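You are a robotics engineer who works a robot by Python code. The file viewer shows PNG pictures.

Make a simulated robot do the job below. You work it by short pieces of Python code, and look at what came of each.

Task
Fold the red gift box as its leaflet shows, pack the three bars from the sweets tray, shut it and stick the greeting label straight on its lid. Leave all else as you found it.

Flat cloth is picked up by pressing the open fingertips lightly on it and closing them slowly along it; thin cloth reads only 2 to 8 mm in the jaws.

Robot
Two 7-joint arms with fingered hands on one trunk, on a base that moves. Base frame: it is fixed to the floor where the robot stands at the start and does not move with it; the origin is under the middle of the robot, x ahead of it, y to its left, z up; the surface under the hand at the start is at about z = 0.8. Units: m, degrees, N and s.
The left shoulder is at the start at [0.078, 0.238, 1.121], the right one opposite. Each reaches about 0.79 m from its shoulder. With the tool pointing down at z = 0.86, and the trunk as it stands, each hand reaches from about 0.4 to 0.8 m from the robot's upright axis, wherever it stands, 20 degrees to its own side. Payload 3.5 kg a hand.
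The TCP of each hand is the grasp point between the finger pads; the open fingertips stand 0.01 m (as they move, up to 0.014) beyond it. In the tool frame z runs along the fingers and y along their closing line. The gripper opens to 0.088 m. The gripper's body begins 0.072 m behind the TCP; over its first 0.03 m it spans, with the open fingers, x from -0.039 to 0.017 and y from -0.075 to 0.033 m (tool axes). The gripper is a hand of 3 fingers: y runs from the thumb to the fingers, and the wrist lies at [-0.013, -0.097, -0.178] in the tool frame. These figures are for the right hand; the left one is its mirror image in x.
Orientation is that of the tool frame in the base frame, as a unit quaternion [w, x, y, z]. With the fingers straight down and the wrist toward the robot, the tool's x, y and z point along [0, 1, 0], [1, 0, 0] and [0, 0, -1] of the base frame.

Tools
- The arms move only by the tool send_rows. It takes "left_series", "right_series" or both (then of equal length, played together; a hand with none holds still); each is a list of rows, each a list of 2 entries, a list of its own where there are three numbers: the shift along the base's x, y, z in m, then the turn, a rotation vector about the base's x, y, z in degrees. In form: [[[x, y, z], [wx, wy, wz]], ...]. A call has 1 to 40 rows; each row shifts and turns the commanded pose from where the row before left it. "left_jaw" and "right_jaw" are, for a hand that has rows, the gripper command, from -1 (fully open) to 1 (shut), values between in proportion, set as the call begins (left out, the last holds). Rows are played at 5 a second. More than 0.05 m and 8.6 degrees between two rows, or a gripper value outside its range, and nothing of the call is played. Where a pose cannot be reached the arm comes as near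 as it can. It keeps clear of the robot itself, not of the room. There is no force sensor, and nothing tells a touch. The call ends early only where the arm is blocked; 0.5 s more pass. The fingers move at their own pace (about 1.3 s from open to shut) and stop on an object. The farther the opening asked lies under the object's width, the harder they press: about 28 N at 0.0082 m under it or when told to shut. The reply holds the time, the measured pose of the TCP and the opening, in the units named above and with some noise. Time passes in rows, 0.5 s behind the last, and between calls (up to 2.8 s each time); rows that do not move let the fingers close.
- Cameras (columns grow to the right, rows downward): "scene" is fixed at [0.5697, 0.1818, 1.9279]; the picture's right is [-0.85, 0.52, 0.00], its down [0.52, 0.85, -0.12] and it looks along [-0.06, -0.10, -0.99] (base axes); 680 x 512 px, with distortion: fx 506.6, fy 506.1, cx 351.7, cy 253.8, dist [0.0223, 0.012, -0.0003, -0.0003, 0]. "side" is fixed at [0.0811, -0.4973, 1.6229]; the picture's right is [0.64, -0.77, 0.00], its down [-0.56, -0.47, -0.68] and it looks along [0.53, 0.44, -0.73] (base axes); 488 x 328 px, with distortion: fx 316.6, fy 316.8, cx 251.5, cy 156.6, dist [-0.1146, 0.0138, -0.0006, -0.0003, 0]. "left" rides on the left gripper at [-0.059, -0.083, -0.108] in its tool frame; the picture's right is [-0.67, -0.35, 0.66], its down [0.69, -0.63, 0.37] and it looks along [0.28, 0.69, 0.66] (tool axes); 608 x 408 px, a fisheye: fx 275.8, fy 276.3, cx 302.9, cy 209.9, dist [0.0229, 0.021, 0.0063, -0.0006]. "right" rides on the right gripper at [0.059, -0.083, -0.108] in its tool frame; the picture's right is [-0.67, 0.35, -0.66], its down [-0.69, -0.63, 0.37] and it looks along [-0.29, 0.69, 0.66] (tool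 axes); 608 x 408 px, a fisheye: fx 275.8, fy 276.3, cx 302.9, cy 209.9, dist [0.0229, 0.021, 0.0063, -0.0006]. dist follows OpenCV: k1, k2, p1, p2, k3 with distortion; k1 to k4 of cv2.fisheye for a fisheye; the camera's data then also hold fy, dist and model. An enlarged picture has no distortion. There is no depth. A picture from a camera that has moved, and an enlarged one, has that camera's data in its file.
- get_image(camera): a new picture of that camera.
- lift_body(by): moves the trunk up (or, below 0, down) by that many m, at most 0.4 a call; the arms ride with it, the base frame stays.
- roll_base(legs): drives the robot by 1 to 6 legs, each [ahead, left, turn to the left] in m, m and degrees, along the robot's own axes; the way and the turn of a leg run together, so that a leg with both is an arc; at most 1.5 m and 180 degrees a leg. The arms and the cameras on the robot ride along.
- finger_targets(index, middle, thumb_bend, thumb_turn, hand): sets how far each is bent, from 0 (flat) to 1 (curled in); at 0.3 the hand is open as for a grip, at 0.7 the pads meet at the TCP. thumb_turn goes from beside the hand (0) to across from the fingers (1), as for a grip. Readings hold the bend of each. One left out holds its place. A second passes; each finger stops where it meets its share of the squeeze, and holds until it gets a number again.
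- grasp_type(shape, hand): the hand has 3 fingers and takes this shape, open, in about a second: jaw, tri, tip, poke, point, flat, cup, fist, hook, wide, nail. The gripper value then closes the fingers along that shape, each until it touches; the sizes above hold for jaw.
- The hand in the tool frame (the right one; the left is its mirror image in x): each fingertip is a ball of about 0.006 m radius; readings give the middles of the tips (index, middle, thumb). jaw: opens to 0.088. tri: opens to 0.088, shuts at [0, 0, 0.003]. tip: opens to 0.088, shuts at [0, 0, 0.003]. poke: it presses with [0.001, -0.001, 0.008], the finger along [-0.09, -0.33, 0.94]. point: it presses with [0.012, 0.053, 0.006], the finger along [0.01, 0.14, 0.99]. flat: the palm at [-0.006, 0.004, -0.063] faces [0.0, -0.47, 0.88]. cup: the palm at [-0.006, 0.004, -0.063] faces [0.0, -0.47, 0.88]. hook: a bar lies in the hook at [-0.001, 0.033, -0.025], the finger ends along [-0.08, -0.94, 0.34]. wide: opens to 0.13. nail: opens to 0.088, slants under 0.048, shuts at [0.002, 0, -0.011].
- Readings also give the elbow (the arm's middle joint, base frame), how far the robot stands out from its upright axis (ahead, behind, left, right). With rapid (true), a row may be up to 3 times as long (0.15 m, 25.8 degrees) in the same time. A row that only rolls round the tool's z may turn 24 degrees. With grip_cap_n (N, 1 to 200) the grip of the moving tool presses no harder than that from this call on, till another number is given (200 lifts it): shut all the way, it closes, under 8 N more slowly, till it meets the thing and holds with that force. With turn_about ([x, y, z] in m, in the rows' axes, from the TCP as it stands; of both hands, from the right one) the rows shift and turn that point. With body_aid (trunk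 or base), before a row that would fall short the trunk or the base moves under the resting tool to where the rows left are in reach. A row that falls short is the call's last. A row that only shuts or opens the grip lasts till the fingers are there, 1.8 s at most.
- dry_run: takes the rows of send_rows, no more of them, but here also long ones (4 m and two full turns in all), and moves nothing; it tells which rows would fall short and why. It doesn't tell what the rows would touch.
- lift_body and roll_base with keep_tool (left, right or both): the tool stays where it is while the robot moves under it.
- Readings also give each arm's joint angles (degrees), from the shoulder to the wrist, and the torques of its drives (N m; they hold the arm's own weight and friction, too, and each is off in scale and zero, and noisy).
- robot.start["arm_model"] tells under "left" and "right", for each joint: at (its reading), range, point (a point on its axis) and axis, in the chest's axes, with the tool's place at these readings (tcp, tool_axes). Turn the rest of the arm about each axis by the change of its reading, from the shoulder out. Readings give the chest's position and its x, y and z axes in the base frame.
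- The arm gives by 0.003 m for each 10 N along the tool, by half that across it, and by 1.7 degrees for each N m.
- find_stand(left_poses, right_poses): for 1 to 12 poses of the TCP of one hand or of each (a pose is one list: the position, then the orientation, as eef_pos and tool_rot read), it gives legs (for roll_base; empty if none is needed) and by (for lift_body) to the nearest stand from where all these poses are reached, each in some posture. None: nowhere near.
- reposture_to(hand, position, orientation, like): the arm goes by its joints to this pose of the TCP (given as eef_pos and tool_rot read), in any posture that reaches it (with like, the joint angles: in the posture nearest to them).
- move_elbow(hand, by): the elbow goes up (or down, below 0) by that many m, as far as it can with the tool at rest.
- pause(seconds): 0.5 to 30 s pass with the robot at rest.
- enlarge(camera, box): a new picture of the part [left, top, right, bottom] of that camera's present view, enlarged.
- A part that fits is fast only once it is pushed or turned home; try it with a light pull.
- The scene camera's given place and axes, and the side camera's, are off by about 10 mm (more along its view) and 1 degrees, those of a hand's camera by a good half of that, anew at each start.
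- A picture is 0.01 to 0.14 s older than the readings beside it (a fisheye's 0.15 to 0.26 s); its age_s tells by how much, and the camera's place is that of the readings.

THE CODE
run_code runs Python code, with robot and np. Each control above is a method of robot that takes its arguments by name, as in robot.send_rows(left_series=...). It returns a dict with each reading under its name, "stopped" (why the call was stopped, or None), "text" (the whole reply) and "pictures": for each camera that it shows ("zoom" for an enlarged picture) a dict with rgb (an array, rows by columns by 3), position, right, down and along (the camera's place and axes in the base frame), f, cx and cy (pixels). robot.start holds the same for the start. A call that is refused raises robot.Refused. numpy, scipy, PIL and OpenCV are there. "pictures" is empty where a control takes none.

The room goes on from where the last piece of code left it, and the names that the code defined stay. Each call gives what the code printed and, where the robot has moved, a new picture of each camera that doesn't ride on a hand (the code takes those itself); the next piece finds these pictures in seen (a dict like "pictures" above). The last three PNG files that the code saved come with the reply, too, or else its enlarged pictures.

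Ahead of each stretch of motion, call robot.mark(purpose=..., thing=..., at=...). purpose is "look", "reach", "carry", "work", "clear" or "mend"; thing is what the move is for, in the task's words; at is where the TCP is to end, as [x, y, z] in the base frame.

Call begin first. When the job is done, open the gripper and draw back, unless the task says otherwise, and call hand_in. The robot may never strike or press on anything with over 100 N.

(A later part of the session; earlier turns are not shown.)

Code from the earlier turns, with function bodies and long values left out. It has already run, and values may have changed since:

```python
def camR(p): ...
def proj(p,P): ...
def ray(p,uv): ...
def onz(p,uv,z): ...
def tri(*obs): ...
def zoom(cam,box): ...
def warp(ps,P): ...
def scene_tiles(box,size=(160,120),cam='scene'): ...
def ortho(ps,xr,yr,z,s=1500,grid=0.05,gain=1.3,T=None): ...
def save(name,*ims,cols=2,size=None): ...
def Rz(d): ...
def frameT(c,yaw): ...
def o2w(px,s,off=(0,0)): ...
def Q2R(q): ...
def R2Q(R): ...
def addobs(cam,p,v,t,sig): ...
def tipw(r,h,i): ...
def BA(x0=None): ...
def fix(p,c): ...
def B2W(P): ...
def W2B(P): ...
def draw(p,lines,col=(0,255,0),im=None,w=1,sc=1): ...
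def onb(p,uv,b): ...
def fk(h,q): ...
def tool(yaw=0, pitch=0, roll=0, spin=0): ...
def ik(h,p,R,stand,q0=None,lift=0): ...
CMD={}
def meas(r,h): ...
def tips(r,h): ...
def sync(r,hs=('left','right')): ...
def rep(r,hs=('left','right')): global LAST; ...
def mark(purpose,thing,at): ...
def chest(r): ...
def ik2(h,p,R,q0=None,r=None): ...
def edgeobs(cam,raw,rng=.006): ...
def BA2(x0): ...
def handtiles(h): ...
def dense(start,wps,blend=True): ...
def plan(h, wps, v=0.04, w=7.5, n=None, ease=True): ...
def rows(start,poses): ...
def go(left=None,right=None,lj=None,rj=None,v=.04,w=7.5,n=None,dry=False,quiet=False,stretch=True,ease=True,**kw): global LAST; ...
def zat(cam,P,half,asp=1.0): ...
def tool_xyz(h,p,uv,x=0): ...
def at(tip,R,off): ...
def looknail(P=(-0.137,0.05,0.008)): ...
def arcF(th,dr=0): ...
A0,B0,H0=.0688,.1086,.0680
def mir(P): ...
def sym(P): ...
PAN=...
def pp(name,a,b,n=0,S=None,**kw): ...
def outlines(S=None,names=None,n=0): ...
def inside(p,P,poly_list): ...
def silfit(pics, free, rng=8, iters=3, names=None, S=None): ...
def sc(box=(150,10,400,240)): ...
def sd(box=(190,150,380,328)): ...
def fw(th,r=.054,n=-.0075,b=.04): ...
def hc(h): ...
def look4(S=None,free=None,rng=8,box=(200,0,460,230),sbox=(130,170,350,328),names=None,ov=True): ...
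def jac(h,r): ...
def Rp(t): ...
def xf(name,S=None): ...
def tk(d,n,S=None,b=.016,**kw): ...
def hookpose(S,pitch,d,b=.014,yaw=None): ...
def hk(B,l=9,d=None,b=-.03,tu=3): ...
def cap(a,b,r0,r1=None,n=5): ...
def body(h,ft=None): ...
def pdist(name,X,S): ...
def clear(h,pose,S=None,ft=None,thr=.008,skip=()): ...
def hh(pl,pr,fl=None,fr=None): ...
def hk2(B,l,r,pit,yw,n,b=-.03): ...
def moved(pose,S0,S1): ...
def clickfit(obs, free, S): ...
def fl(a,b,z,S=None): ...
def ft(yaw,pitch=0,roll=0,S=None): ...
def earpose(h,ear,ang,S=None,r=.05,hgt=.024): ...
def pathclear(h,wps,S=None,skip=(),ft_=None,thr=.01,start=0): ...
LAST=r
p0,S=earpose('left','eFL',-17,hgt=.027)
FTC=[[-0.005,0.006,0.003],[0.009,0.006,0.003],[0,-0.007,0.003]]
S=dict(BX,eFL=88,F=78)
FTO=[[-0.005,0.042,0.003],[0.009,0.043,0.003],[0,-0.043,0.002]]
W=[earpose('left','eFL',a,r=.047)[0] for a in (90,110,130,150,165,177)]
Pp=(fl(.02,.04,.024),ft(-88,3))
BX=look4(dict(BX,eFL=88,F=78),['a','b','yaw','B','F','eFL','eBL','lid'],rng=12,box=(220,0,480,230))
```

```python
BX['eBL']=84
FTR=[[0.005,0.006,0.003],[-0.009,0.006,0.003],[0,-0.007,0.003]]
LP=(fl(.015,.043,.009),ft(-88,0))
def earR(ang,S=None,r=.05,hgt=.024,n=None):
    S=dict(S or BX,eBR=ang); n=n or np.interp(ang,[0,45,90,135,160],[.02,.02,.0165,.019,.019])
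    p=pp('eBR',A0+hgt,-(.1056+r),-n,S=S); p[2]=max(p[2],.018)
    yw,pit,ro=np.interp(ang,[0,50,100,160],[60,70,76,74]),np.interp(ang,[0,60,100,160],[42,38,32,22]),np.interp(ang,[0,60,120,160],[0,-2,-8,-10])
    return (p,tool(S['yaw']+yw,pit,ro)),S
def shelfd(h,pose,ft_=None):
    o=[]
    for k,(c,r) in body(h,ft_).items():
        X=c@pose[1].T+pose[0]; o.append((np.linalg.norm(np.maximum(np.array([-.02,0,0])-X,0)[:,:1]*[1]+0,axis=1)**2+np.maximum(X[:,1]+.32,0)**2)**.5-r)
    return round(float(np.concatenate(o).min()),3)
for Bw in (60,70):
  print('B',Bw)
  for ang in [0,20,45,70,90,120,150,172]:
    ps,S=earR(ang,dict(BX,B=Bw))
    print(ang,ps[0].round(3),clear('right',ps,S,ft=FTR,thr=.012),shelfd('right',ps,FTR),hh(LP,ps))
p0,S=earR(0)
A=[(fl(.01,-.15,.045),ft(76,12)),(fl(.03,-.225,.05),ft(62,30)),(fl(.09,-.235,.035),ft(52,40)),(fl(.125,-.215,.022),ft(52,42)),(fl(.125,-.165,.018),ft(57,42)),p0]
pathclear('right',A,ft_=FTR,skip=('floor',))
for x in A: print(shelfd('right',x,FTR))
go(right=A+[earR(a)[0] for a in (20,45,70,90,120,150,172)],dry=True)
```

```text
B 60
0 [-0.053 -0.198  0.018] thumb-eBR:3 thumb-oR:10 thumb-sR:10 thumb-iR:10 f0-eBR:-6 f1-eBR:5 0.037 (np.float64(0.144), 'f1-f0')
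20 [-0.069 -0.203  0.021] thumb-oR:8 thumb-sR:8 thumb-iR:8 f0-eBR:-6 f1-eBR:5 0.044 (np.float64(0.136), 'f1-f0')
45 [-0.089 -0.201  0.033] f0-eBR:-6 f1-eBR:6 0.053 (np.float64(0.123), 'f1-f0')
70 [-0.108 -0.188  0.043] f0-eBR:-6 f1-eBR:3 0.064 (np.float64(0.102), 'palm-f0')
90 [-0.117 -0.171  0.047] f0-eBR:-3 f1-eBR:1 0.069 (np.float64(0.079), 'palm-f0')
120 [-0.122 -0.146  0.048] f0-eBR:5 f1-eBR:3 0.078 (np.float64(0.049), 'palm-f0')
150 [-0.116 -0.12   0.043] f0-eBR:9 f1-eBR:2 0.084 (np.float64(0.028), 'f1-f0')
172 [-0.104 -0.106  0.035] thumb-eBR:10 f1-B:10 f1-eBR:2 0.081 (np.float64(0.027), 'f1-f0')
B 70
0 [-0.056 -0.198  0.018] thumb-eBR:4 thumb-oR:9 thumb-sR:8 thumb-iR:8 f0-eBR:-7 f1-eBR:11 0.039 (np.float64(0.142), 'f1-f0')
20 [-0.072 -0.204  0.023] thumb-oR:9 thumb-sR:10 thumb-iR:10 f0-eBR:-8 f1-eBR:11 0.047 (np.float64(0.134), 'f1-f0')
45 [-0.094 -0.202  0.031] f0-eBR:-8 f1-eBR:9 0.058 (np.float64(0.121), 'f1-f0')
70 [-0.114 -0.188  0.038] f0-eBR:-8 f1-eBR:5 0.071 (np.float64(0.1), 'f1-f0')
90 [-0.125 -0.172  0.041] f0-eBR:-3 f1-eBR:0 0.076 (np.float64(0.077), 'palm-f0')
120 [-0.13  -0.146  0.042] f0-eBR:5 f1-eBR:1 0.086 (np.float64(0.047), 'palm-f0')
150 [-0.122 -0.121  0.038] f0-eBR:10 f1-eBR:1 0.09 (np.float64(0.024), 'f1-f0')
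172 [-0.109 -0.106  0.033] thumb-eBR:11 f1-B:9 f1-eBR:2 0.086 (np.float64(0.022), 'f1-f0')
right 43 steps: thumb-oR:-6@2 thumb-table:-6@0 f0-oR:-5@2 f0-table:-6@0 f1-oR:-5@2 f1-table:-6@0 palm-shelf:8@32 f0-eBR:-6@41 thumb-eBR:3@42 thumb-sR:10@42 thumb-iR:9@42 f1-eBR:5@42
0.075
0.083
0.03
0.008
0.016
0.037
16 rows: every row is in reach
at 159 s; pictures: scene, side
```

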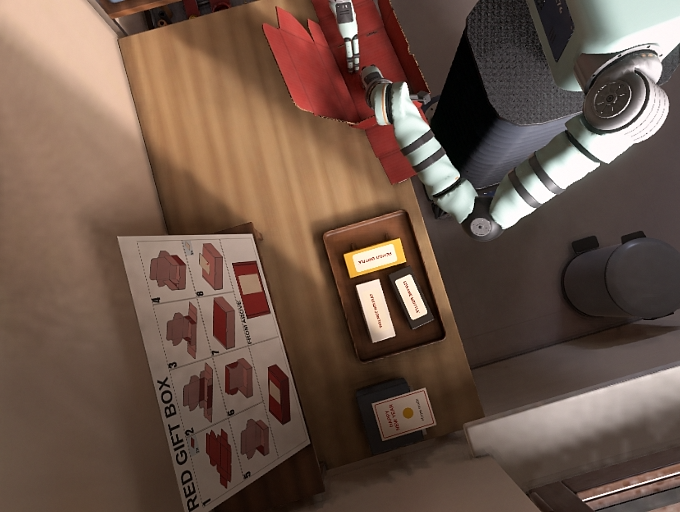

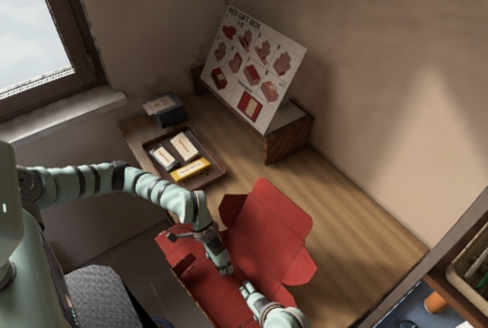

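```python
p0,S=earR(0)
A=[(CMD['right'][0]+[0,0,.03],CMD['right'][1]),(fl(.015,-.16,.045),ft(70,15)),(fl(.035,-.21,.045),ft(56,30)),(fl(.085,-.212,.03),ft(46,38)),(fl(.116,-.198,.022),ft(46,41)),(fl(.12,-.165,.019),ft(52,42)),p0]
pathclear('right',A[:-1],ft_=FTR,skip=('floor',),start=4,thr=.025)
for x in A: print(shelfd('right',x,FTR))
pathclear('right',A[:2],skip=('floor',),start=4,thr=.025)
pathclear('left',[LP],ft_=FTO,skip=('floor',),thr=.02)
```

```text
right 34 steps: thumb-oR:10@4 thumb-table:6@33 f0-oR:12@4 f0-table:14@4 f1-oR:11@4 f1-table:14@4 thumb-iR:15@26 f0-eBR:7@33 cam-iR:21@33 thumb-eBR:20@33 f0-wR:18@33 cam-table:24@33 palm-eBR:24@33
0.081
0.085
0.086
0.049
0.03
0.031
0.037
right 12 steps: thumb-oR:23@4 thumb-sR:23@4 thumb-iR:24@4
left 3 steps: thumb-eBL:15@2 thumb-table:1@2 f0-table:-0@2 f1-table:-0@2 thumb-oL:16@2
at 159 s; pictures: none, as the robot has not moved
```

```python
LP=(fl(.017,.042,.004),ft(-88,0))
mark('reach','back-right corner flap of the gift box',A[-2][0])
go(left=[(fl(.017,.042,.02),LP[1]),LP],right=A[:-1],lj=-.75,rj=.95,v=.022,w=7)
W=[p0]+[earR(a,dict(BX,B=b))[0] for a,b in ((20,63),(45,66),(70,67))]
mark('work','back-right corner flap of the gift box',W[-1][0])
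go(right=W,v=.012)
BX=look4(dict(BX,eBR=80,B=67),['a','b','yaw','B','eBR','lid'],rng=12,box=(200,0,460,230))
```

```text
!! time_s: 161.7
left_eef_pos: [0.2914, -0.2246, 0.8119]
left_tool_rot: [0.007, 0.998, -0.055, -0.002]
left_width: 0.0772
left_shape: jaw
left_bend: [0.35, 0.35, 0.34, 0.97]
left_fingertips: [[-0.0047, 0.0444, 0.0022], [0.008, 0.0452, 0.0033], [-0.0012, -0.0457, 0.0024]]
left_joint angles: [53.6, 29.1, -50.7, 106.2, 83.2, -79.7, 11.5]
left_joint torques: [8.56, 3.56, 3.31, 1.54, -0.3, -0.46, 0.01]
le
t 161.7 stopped stopped in row 14 (right hand): the arm was blocked; the commanded pose is now the measured one
  left p [-0.1519 -0.0129  0.0119] err mm [ 4.  -2.8  7.9] deg [-0.8  0.1  0.1] w 0.0772 bend [0.35, 0.35, 0.34, 0.97] 
    tips [[-0.1501, -0.0575, 0.0103], [-0.1374, -0.0565, 0.0092], [-0.1597, 0.0321, 0.0089]] 
    q [53.6, 29.1, -50.7, 106.2, 83.2, -79.7, 11.5] tq [8.56, 3.56, 3.31, 1.54, -0.3, -0.46, 0.01] elbow [-0.27  0.35  0.13]
  right p [-0.0348 -0.2435  0.0359] err mm [ -4.1 -39.   16.9] deg [-3.2  3.8 -6.7] w 0.0524 bend [0.52, 0.51, 0.41, 0.99] 
    tips [[-0.0251, -0.2236, 0.0484], [-0.0132, -0.2301, 0.0501], [-0.0534, -0.2659, 0.0103]] 
    q [18.4, 44.2, -2.4, 92.4, 120.5, -56.7, -47.9] tq [5.69, 6.56, 4.62, 4.83, 0.27, 0.36, -0.03] elbow [-0.43 -0.42  0.1 ]
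Traceback (most recent call last):
  File "code73", line 4, in <module>
    go(left=[(fl(.017,.042,.02),LP[1]),LP],right=A[:-1],lj=-.75,rj=.95,v=.022,w=7)
    ~~^^^^^^^^^^^^^^^^^^^^^^^^^^^^^^^^^^^^^^^^^^^^^^^^^^^^^^^^^^^^^^^^^^^^^^^^^^^^
  File "code12", line 43, in go
    print('!!',r['text'][:400]); rep(r); sync(r,list(pl)); raise RuntimeError('stopped')
                                                           ^^^^^^^^^^^^^^^^^^^^^^^^^^^^^
RuntimeError: stopped
at 162 s; pictures: scene, side
```

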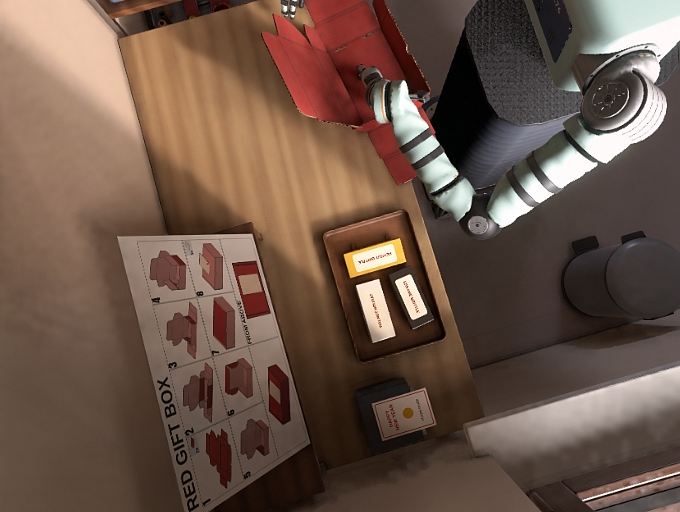

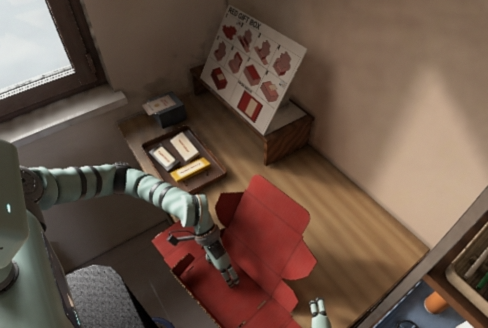

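```python
r=robot.get_image(camera='right'); print(r['text'][:1500])
BX=look4(BX,['a','b','yaw','B','F','eBR','lid','wR'],rng=12,box=(200,0,460,230))
save('raw.png',zat('scene',np.array([-.05,-.22,.03]),45),zat('side',np.array([-.05,-.2,.03]),40))
```

```text
taken
372 pts, med mm 1.07 {'a': -0.1646, 'b': -0.05, 'yaw': 9.7104, 'B': 60.6171, 'F': 77.7895, 'eBR': 0.5731, 'lid': -2.1097, 'wR': 0.5015}
at 163 s; pictures: h.png, raw.png
```

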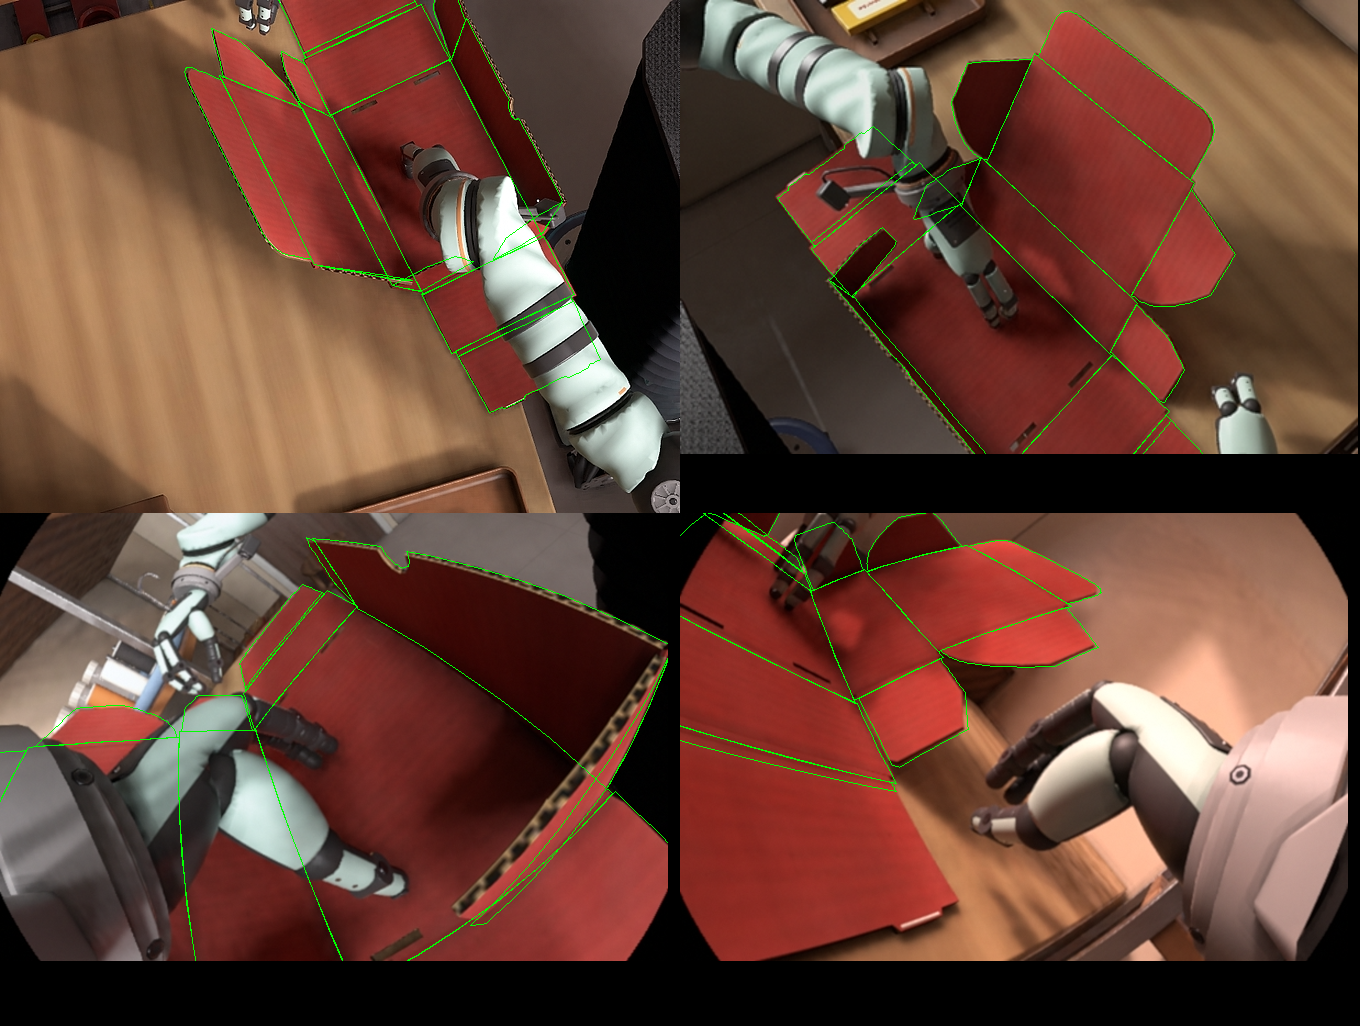

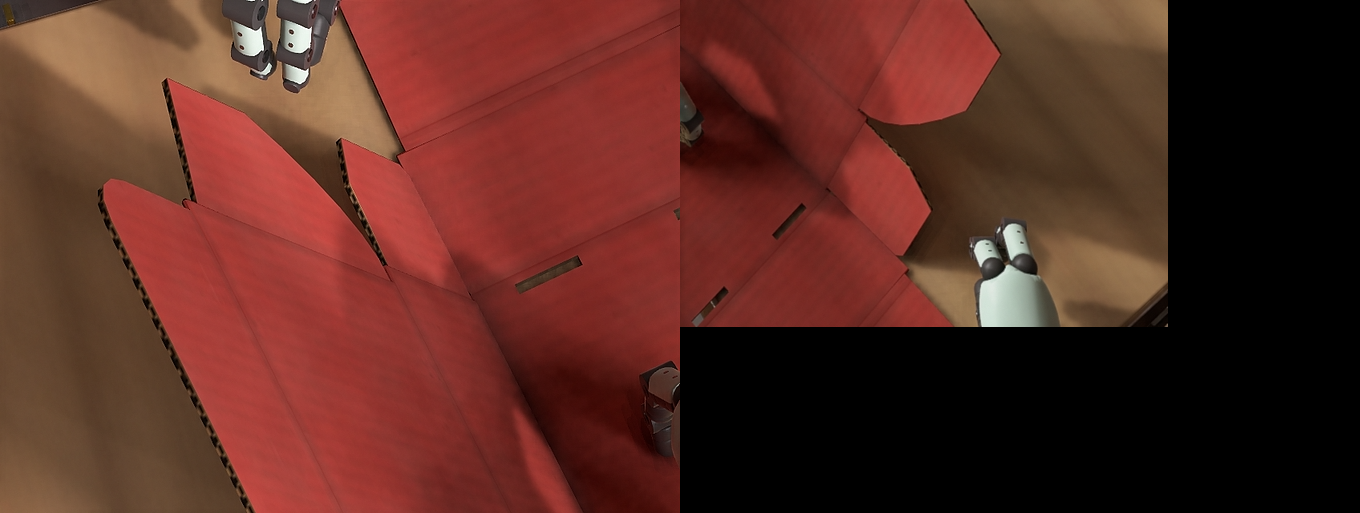

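```python
mark('mend','back-right corner flap of the gift box',CMD['right'][0])
r=robot.finger_targets(index=.68,middle=.68,thumb_bend=.68,hand='right'); LAST=r; rep(r)
print(CMD)
```

```text
t 165.0 stopped None
  left p [-0.154  -0.0135  0.0126] err mm [-2.1 -0.7  0.7] deg [ 0.2 -0.2  0. ] w 0.0763 bend [0.35, 0.35, 0.36, 0.98] 
    tips [[-0.1522, -0.0582, 0.0109], [-0.1396, -0.0564, 0.0105], [-0.1594, 0.0309, 0.009]] 
    q [53.4, 29.0, -50.8, 106.2, 83.0, -79.6, 11.4] tq [8.61, 2.95, 3.34, 1.68, -0.07, -0.4, -0.01] elbow [-0.27  0.34  0.13]
  right p [-0.036  -0.2443  0.0383] err mm [-1.2 -0.8  2.4] deg [ 0.2 -0.6 -0.1] w 0.0022 bend [0.68, 0.68, 0.68, 1.0] 
    tips [[-0.0349, -0.2344, 0.04], [-0.0233, -0.2443, 0.0406], [-0.0393, -0.2489, 0.0305]] 
    q [18.1, 43.8, -2.0, 92.6, 120.8, -56.7, -48.6] tq [5.86, 6.86, 4.66, 5.08, 0.26, 0.31, -0.06] elbow [-0.43 -0.42  0.1 ]
{'left': (array([-0.1519, -0.0129,  0.0119]), array([[ 0.9893,  0.1458, -0.0011],
       [ 0.1458, -0.9892, -0.0145],
       [-0.0032,  0.0142, -0.9999]])), 'right': (array([-0.0348, -0.2435,  0.0359]), array([[-0.7831,  0.5059,  0.3616],
       [ 0.6214,  0.6155,  0.4848],
       [ 0.0226,  0.6044, -0.7964]]))}
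at 165 s; pictures: scene, side
```

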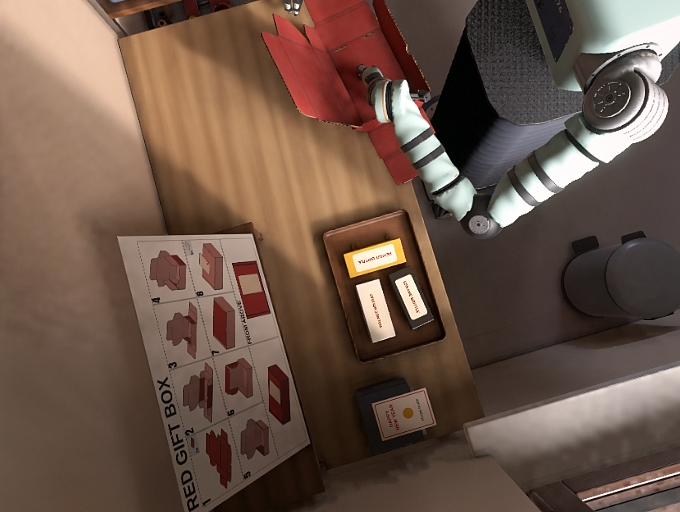

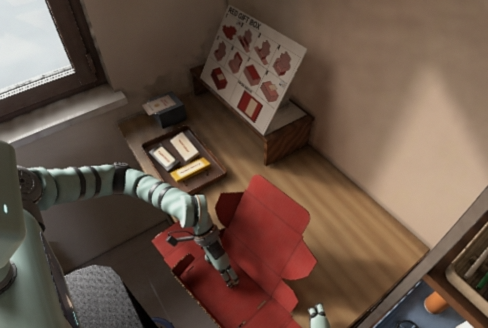

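```python
sync(LAST,['right'])
def earR(ang,S=None,r=.05,hgt=.024,n=None):
    S=dict(S or BX,eBR=ang); n=n or np.interp(ang,[0,45,90,135,160],[.02,.02,.0165,.018,.018])
    p=pp('eBR',A0+hgt,-(.1056+r),-n,S=S); p[2]=max(p[2],.019)
    yw,pit,ro=np.interp(ang,[0,50,100,160],[52,66,76,74]),np.interp(ang,[0,60,100,160],[40,38,32,22]),np.interp(ang,[0,60,120,160],[0,-2,-8,-10])
    return (p,tool(S['yaw']+yw,pit,ro)),S
p0,S=earR(0)
A=[(fl(.114,-.185,.026),ft(44,39)),(fl(.116,-.165,.021),ft(46,40)),p0]
pathclear('right',A[:-1],ft_=FTR,skip=('floor',),thr=.025)
for x in A: print(x[0].round(3),shelfd('right',x,FTR))
for ang,b in [(0,60),(20,63),(45,66),(70,67),(90,66),(120,64),(150,62),(172,60)]:
    ps,S=earR(ang,dict(BX,B=b))
    print(ang,ps[0].round(3),clear('right',ps,S,ft=FTR,thr=.012),shelfd('right',ps,FTR),hh(CMD['left'],ps))
```

```text
right 8 steps: thumb-iR:20@7 thumb-table:8@7 f0-eBR:6@7 f0-table:17@7 f1-table:17@7 thumb-eBR:15@7 f0-wR:16@7 thumb-oR:21@7 thumb-sR:22@7 palm-eBR:24@7
[-0.021 -0.213  0.026] 0.027
[-0.022 -0.193  0.021] 0.029
[-0.042 -0.187  0.019] 0.035
0 [-0.042 -0.187  0.019] thumb-eBR:-1 thumb-oR:8 thumb-sR:8 thumb-iR:8 f0-eBR:-5 f1-eBR:5 0.035 (np.float64(0.127), 'f1-f0')
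20 [-0.058 -0.193  0.022] thumb-eBR:12 thumb-oR:8 thumb-sR:9 thumb-iR:9 f0-eBR:-6 f1-eBR:7 0.039 (np.float64(0.124), 'f1-f0')
45 [-0.08  -0.193  0.032] f0-eBR:-6 f1-eBR:8 0.046 (np.float64(0.116), 'f1-f0')
70 [-0.101 -0.181  0.04 ] f0-eBR:-8 f1-eBR:5 0.054 (np.float64(0.099), 'f1-f0')
90 [-0.112 -0.165  0.044] f0-eBR:-3 f1-eBR:1 0.055 (np.float64(0.082), 'f1-f0')
120 [-0.116 -0.139  0.046] f0-eBR:5 f1-eBR:2 0.062 (np.float64(0.055), 'f1-f0')
150 [-0.109 -0.113  0.042] thumb-eBR:11 f0-eBR:8 f1-eBR:1 0.07 (np.float64(0.029), 'f1-f0')
172 [-0.096 -0.098  0.035] thumb-eBR:9 f0-eBR:11 f1-B:9 f1-eBR:1 0.07 (np.float64(0.021), 'f1-f0')
at 165 s; pictures: none, as the robot has not moved
```

```python
mark('reach','back-right corner flap of the gift box',A[-2][0])
go(left=[(CMD['left'][0]+[-.001,0,-.0065],CMD['left'][1])],right=A[:-1],v=.014)
W=[p0]+[earR(a,dict(BX,B=b))[0] for a,b in ((20,63),(45,66),(70,67))]
mark('work','back-right corner flap of the gift box',W[-1][0])
go(right=W,v=.012); rep(LAST,['left'])
BX=look4(dict(BX,eBR=80,B=67),['a','b','yaw','B','eBR','lid'],rng=12,box=(200,0,460,230))
```

```text
t 166.6 stopped None
  left p [-0.1544 -0.0134  0.0123] err mm [-1.5 -0.6  6.9] deg [-0.5 -0.6  0.1] w 0.0767 bend [0.35, 0.35, 0.36, 0.98] 
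    tips [[-0.1525, -0.0581, 0.0111], [-0.1379, -0.0565, 0.0106], [-0.1599, 0.0309, 0.0081]] 
    q [53.0, 29.1, -50.6, 106.4, 82.4, -79.0, 11.0] tq [3.45, 3.92, -1.87, -0.95, 0.04, -1.73, -0.04] elbow [-0.28  0.35  0.13]
  right p [-0.0231 -0.1909  0.0212] err mm [-0.6  2.1  0.2] deg [-0.2 -0.   0.1] w 0.0022 bend [0.68, 0.68, 0.68, 1.0] 
    tips [[-0.0228, -0.1809, 0.0231], [-0.0105, -0.19, 0.024], [-0.0258, -0.1956, 0.0132]] 
    q [22.5, 37.2, -6.0, 88.6, 119.2, -57.1, -53.5] tq [6.16, 4.85, 4.56, 5.84, 0.29, 0.33, -0.12] elbow [-0.4  -0.39  0.09]
t 168.9 stopped None
  right p [-0.1022 -0.1797  0.04  ] err mm [-1.2  1.   0.5] deg [-0.1 -0.2  0.2] w 0.0097 bend [0.62, 0.68, 0.68, 1.0] 
    tips [[-0.1086, -0.166, 0.0452], [-0.0912, -0.1736, 0.0428], [-0.1024, -0.1856, 0.0324]] 
    q [22.2, 44.7, -8.7, 94.1, 136.6, -79.2, -54.5] tq [6.48, 5.2, 4.67, 4.86, 0.61, 0.14, -0.1] elbow [-0.41 -0.42  0.11]
t 168.9 stopped None
  left p [-0.1542 -0.0137  0.0122] err mm [-1.3 -0.8  6.8] deg [-0.4 -0.7  0.1] w 0.0773 bend [0.35, 0.35, 0.35, 0.98] 
    tips [[-0.1522, -0.0583, 0.011], [-0.1383, -0.0572, 0.0104], [-0.1612, 0.0302, 0.0079]] 
    q [53.0, 29.1, -50.6, 106.3, 82.4, -79.0, 11.0] tq [2.9, 3.37, -1.96, -0.71, 0.12, -1.47, -0.05] elbow [-0.28  0.35  0.13]
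299 pts, med mm 1.15 {'a': -0.1655, 'b': -0.0494, 'yaw': 9.523, 'B': 77.1505, 'eBR': 75.3689, 'lid': -18.8639}
at 169 s; pictures: scene, side, h.png
```

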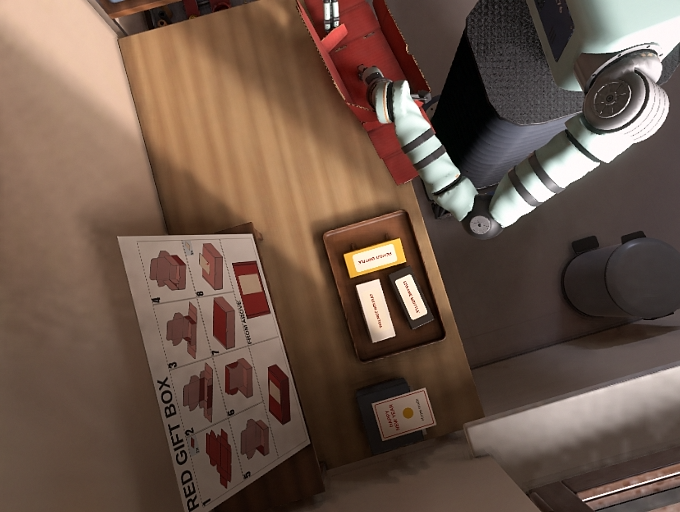

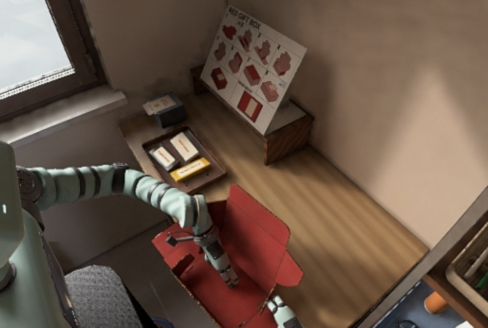

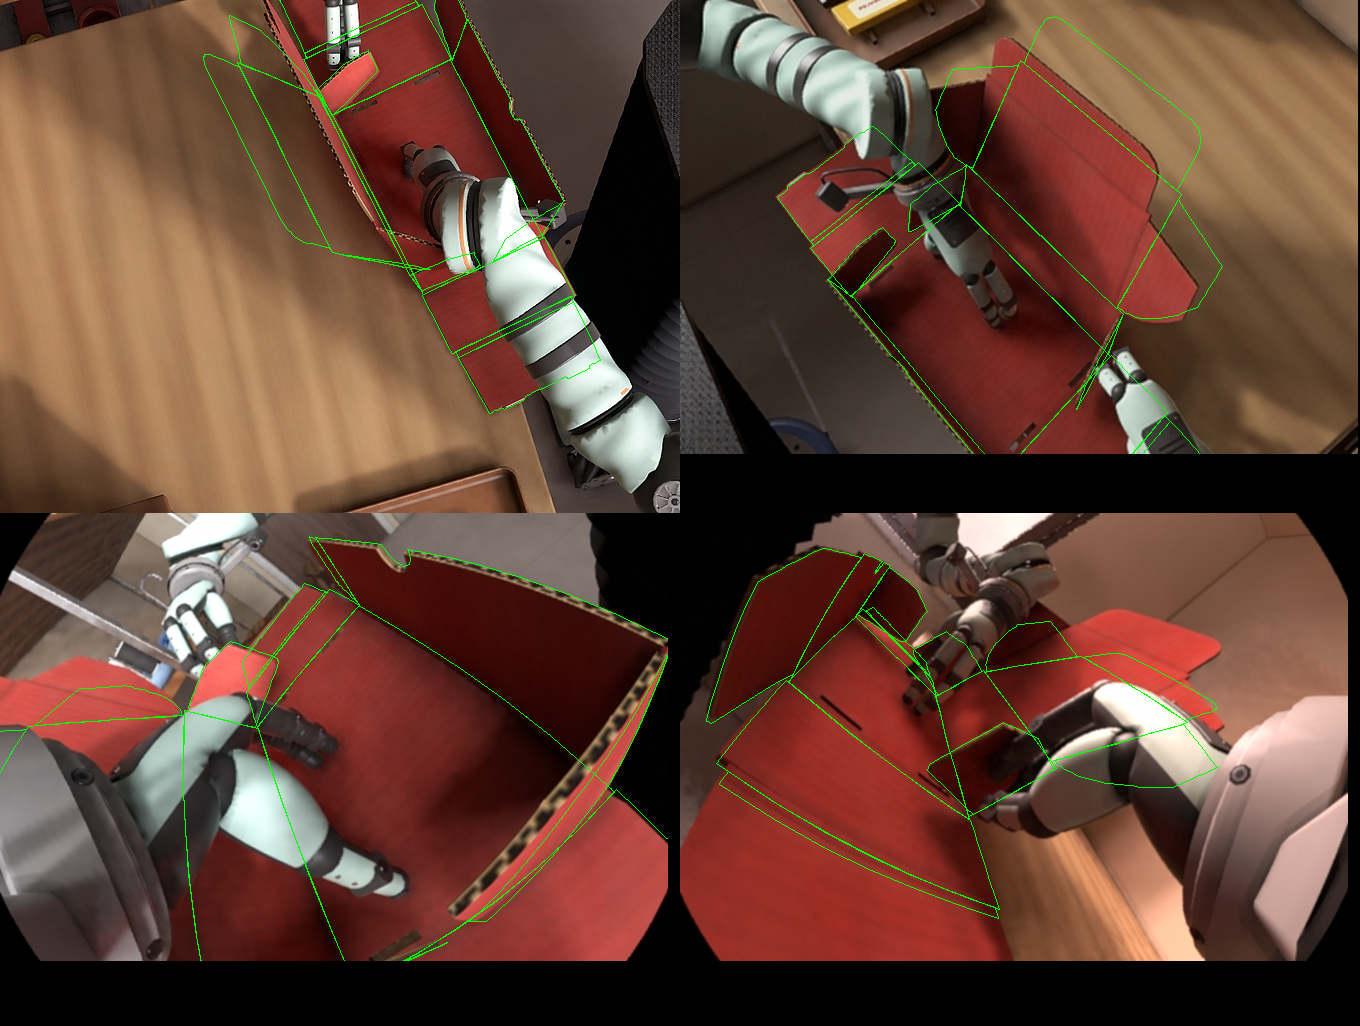

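```python
BX=look4(dict(BX,lid=-1,B=77),['a','b','yaw','B','eBR','lid'],rng=8,box=(200,0,460,230))
for ang,b in [(90,76),(105,75),(120,73),(135,70),(150,67),(165,64),(176,62)]:
    ps,S=earR(ang,dict(BX,B=b),r=.047)
    print(ang,ps[0].round(3),clear('right',ps,S,ft=FTR,thr=.015),shelfd('right',ps,FTR),hh(CMD['left'],ps))
go(right=[earR(a,dict(BX,B=b),r=.047)[0] for a,b in [(90,76),(105,75),(120,73),(135,70),(150,67),(165,64),(176,62)]],dry=True)
print([ (j['range']) for j in robot.start['arm_model']['right']['joints']] if 'joints' in robot.start['arm_model']['right'] else robot.start['arm_model']['right'])
```

```text
371 pts, med mm 0.79 {'a': -0.1654, 'b': -0.0496, 'yaw': 9.551, 'B': 75.1805, 'eBR': 75.6366, 'lid': 3.1044}
90 [-0.117 -0.165  0.036] thumb-eBR:13 f0-eBR:-5 f1-eBR:0 0.06 (np.float64(0.078), 'f1-f0')
105 [-0.121 -0.153  0.038] thumb-eBR:14 f0-eBR:-0 f1-eBR:-1 0.062 (np.float64(0.066), 'f1-f0')
120 [-0.121 -0.141  0.039] thumb-eBR:13 f0-eBR:4 f1-eBR:-0 0.067 (np.float64(0.053), 'f1-f0')
135 [-0.118 -0.128  0.04 ] thumb-eBR:13 f0-eBR:7 f1-eBR:1 0.07 (np.float64(0.04), 'f1-f0')
150 [-0.111 -0.115  0.039] thumb-eBR:12 f0-eBR:9 f1-eBR:1 0.072 (np.float64(0.029), 'f1-f0')
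165 [-0.103 -0.105  0.036] thumb-eBR:10 f0-eBR:10 f1-B:13 f1-eBR:1 0.072 (np.float64(0.023), 'f1-f0')
176 [-0.095 -0.099  0.033] thumb-B:12 thumb-eBR:9 f0-eBR:12 f1-B:5 f1-eBR:2 0.069 (np.float64(0.023), 'f1-f0')
4 rows: every row is in reach
{'at': [106.14, 57.53, -76.94, 103.85, -137.19, 92.42, -134.35], 'range': [[-66.0, 170.0], [-23.0, 147.0], [-147.0, 147.0], [2.0, 144.0], [-164.0, 164.0], [-164.0, 164.0], [-172.0, 172.0]], 'point': [[0.0361, -0.1737, 0.0006], [0.0552, -0.2336, 0.025], [0.1212, -0.2838, 0.0607], [0.2909, -0.3772, 0.1487], [0.3473, -0.3016, 0.1663], [0.4157, -0.12, 0.1776], [0.456, -0.1199, 0.1402]], 'axis': [[-0.0009, -0.9555, 0.2949], [0.2811, -0.2833, -0.9169], [0.7309, -0.5559, 0.3958], [-0.4144, 0.0993, 0.9047], [0.3516, 0.9343, 0.0585], [-0.0549, 0.6057, -0.7938], [0.733, 0.0007, -0.6803]], 'slides': [False, False, False, False, False, False, False], 'tcp': [0.5423, -0.1072, 0.0196], 'tool_axes': [[-0.0004, 1.0, 0.0005], [0.9844, 0.0003, 0.176], [0.176, 0.0006, -0.9844]]}
at 169 s; pictures: scene, side, h.png
```

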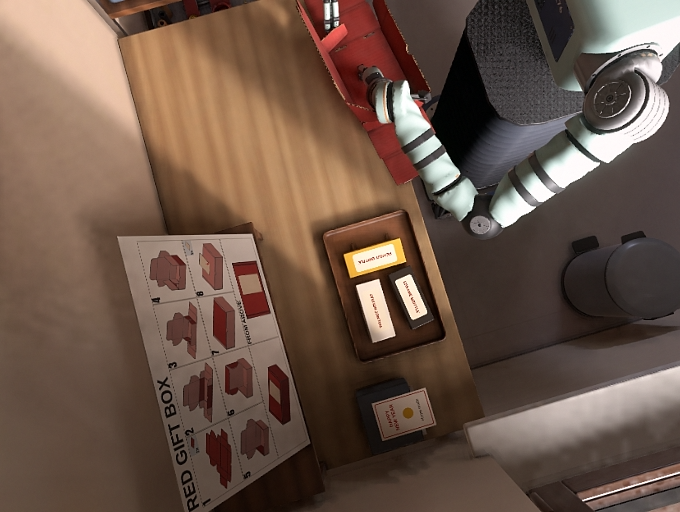

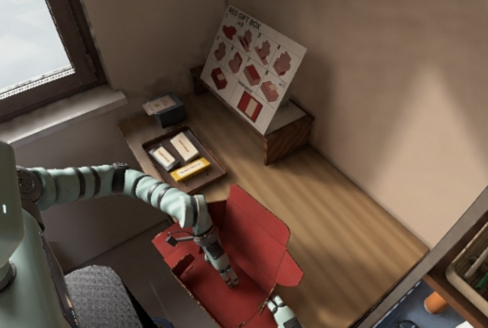

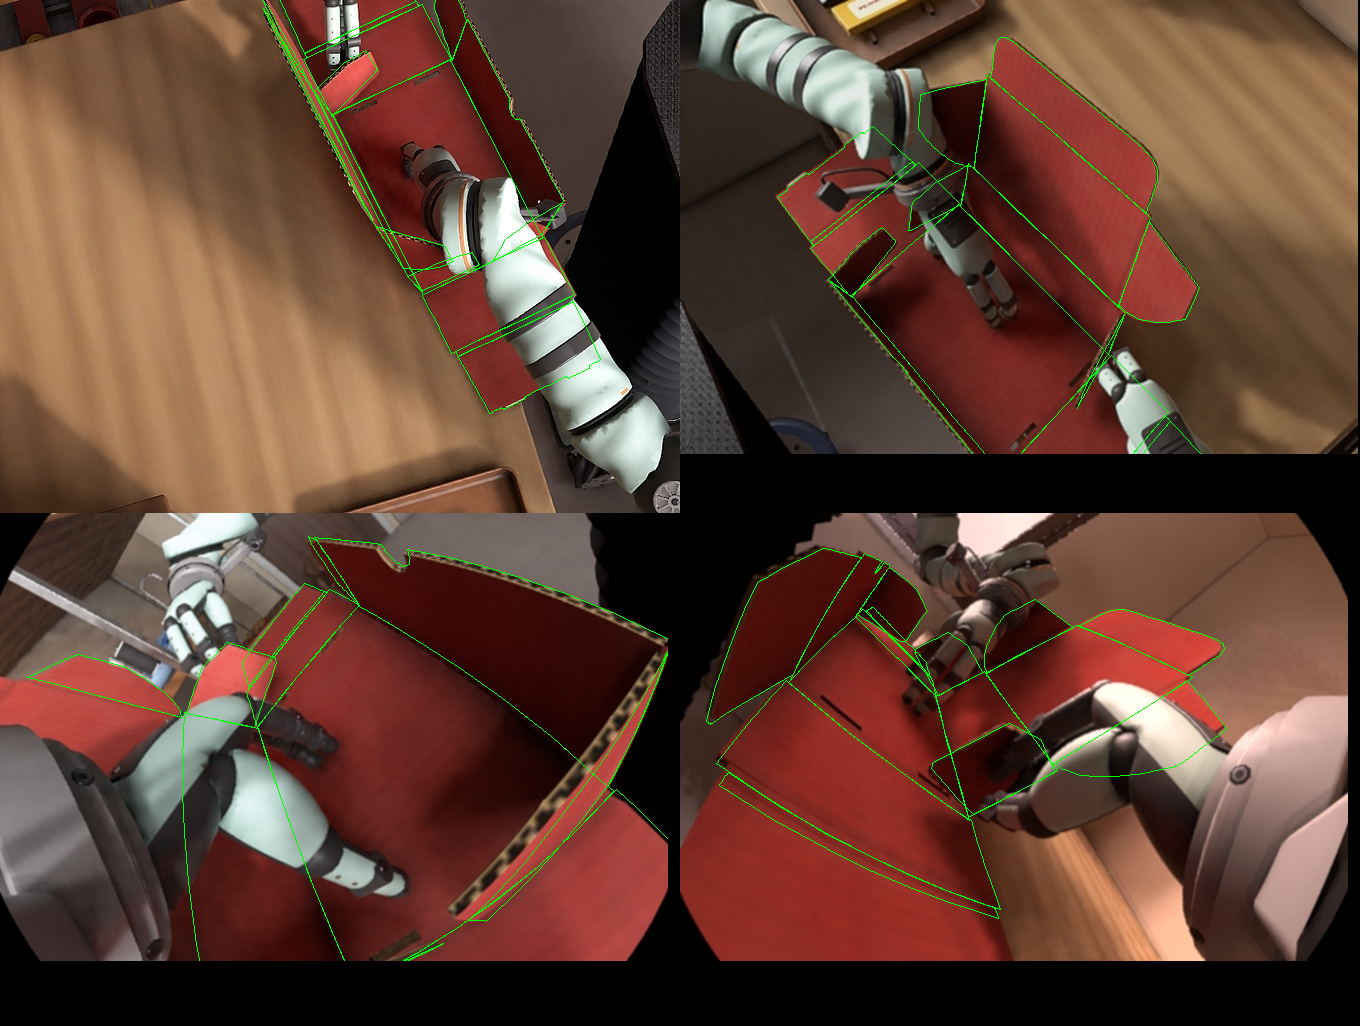

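```python
seq=[(90,76),(105,75),(120,73),(135,70),(150,67),(165,65),(177,63)]
W=[earR(a,dict(BX,B=b),r=.047,hgt=.021)[0] for a,b in seq]
mark('work','back-right corner flap of the gift box',W[-1][0])
go(right=W,v=.011)
T=look4(dict(BX,eBR=168,B=64,lid=0),['a','b','yaw','B','eBR','lid'],rng=10,box=(200,0,460,230))
```

```text
t 171.6 stopped None
  right p [-0.0964 -0.0966  0.0298] err mm [-0.2  1.7  0.3] deg [0.2 0.1 0.4] w 0.0058 bend [0.7, 0.61, 0.68, 1.0] 
    tips [[-0.1036, -0.086, 0.0319], [-0.088, -0.0827, 0.0316], [-0.0958, -0.1043, 0.024]] 
    q [30.9, 41.7, -21.3, 103.7, 109.6, -71.4, -41.1] tq [7.22, 3.98, 4.98, 4.89, 0.15, 0.48, -0.13] elbow [-0.37 -0.4   0.11]
250 pts, med mm 0.88 {'a': -0.1651, 'b': -0.0496, 'yaw': 9.6008, 'B': 52.4638, 'eBR': -35.1783, 'lid': 21.7801}
at 172 s; pictures: scene, side, h.png
```

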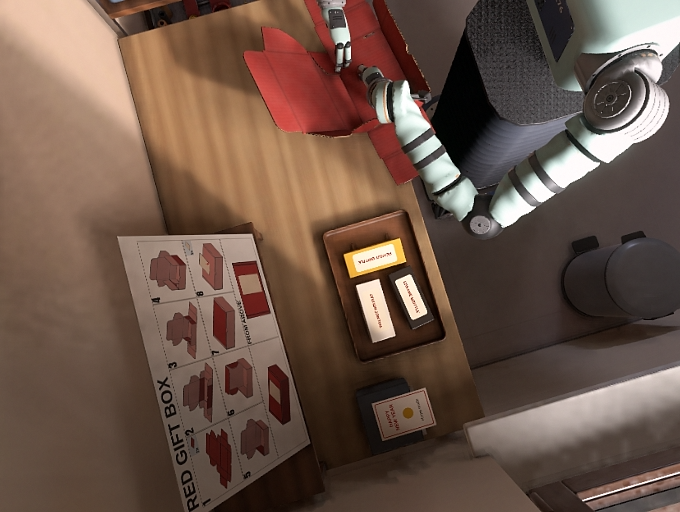

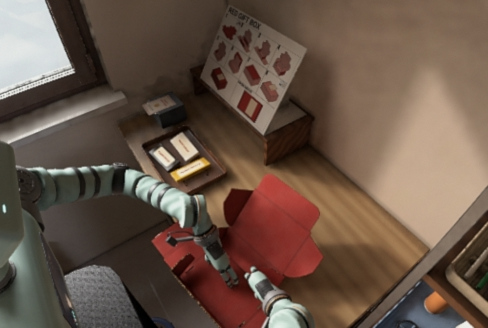

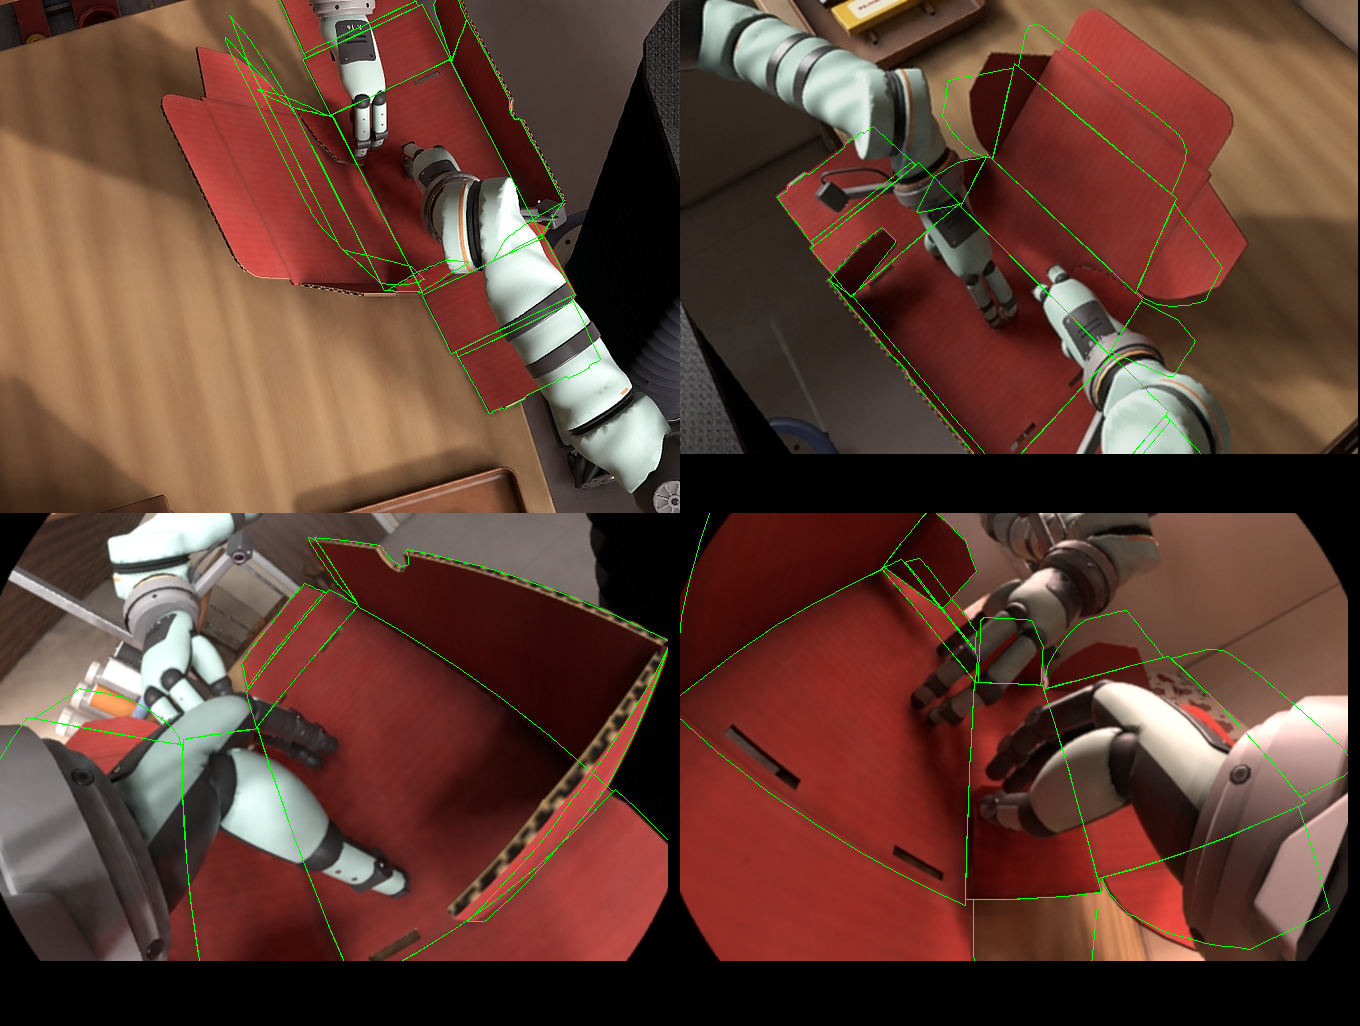

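```python
T=look4(dict(BX,eBR=160,B=48,lid=0),['B','lid'],rng=10,box=(200,0,460,230),names=['lid','tuck','wL','wR','B'])
z=zat('scene',np.array([-.09,-.11,.03]),30); z2=zat('side',np.array([-.09,-.11,.04]),30)
ims=[]
for p in (z,z2):
    im=draw(p,[[pp('eBR',a,b,S=T,eBR=160) for a,b in ((A0+.003,-.1056),(A0+.003,-.171),(A0+.045,-.171),(A0+.066,-.14),(A0+.066,-.1056))]])
    ims.append(im)
save('raw.png',*ims,z,z2)
print(PAN['eBR'])
```

```text
149 pts, med mm 0.5 {'B': 46.3163, 'lid': -1.7946}
('B', (0, -0.1056), (-1, 0), [(0.0722, -0.1056), (0.0722, -0.167), (0.075, -0.1703), (0.1187, -0.1703), (0.1322, -0.145), (0.1348, -0.1056)])
at 172 s; pictures: h.png, raw.png
```

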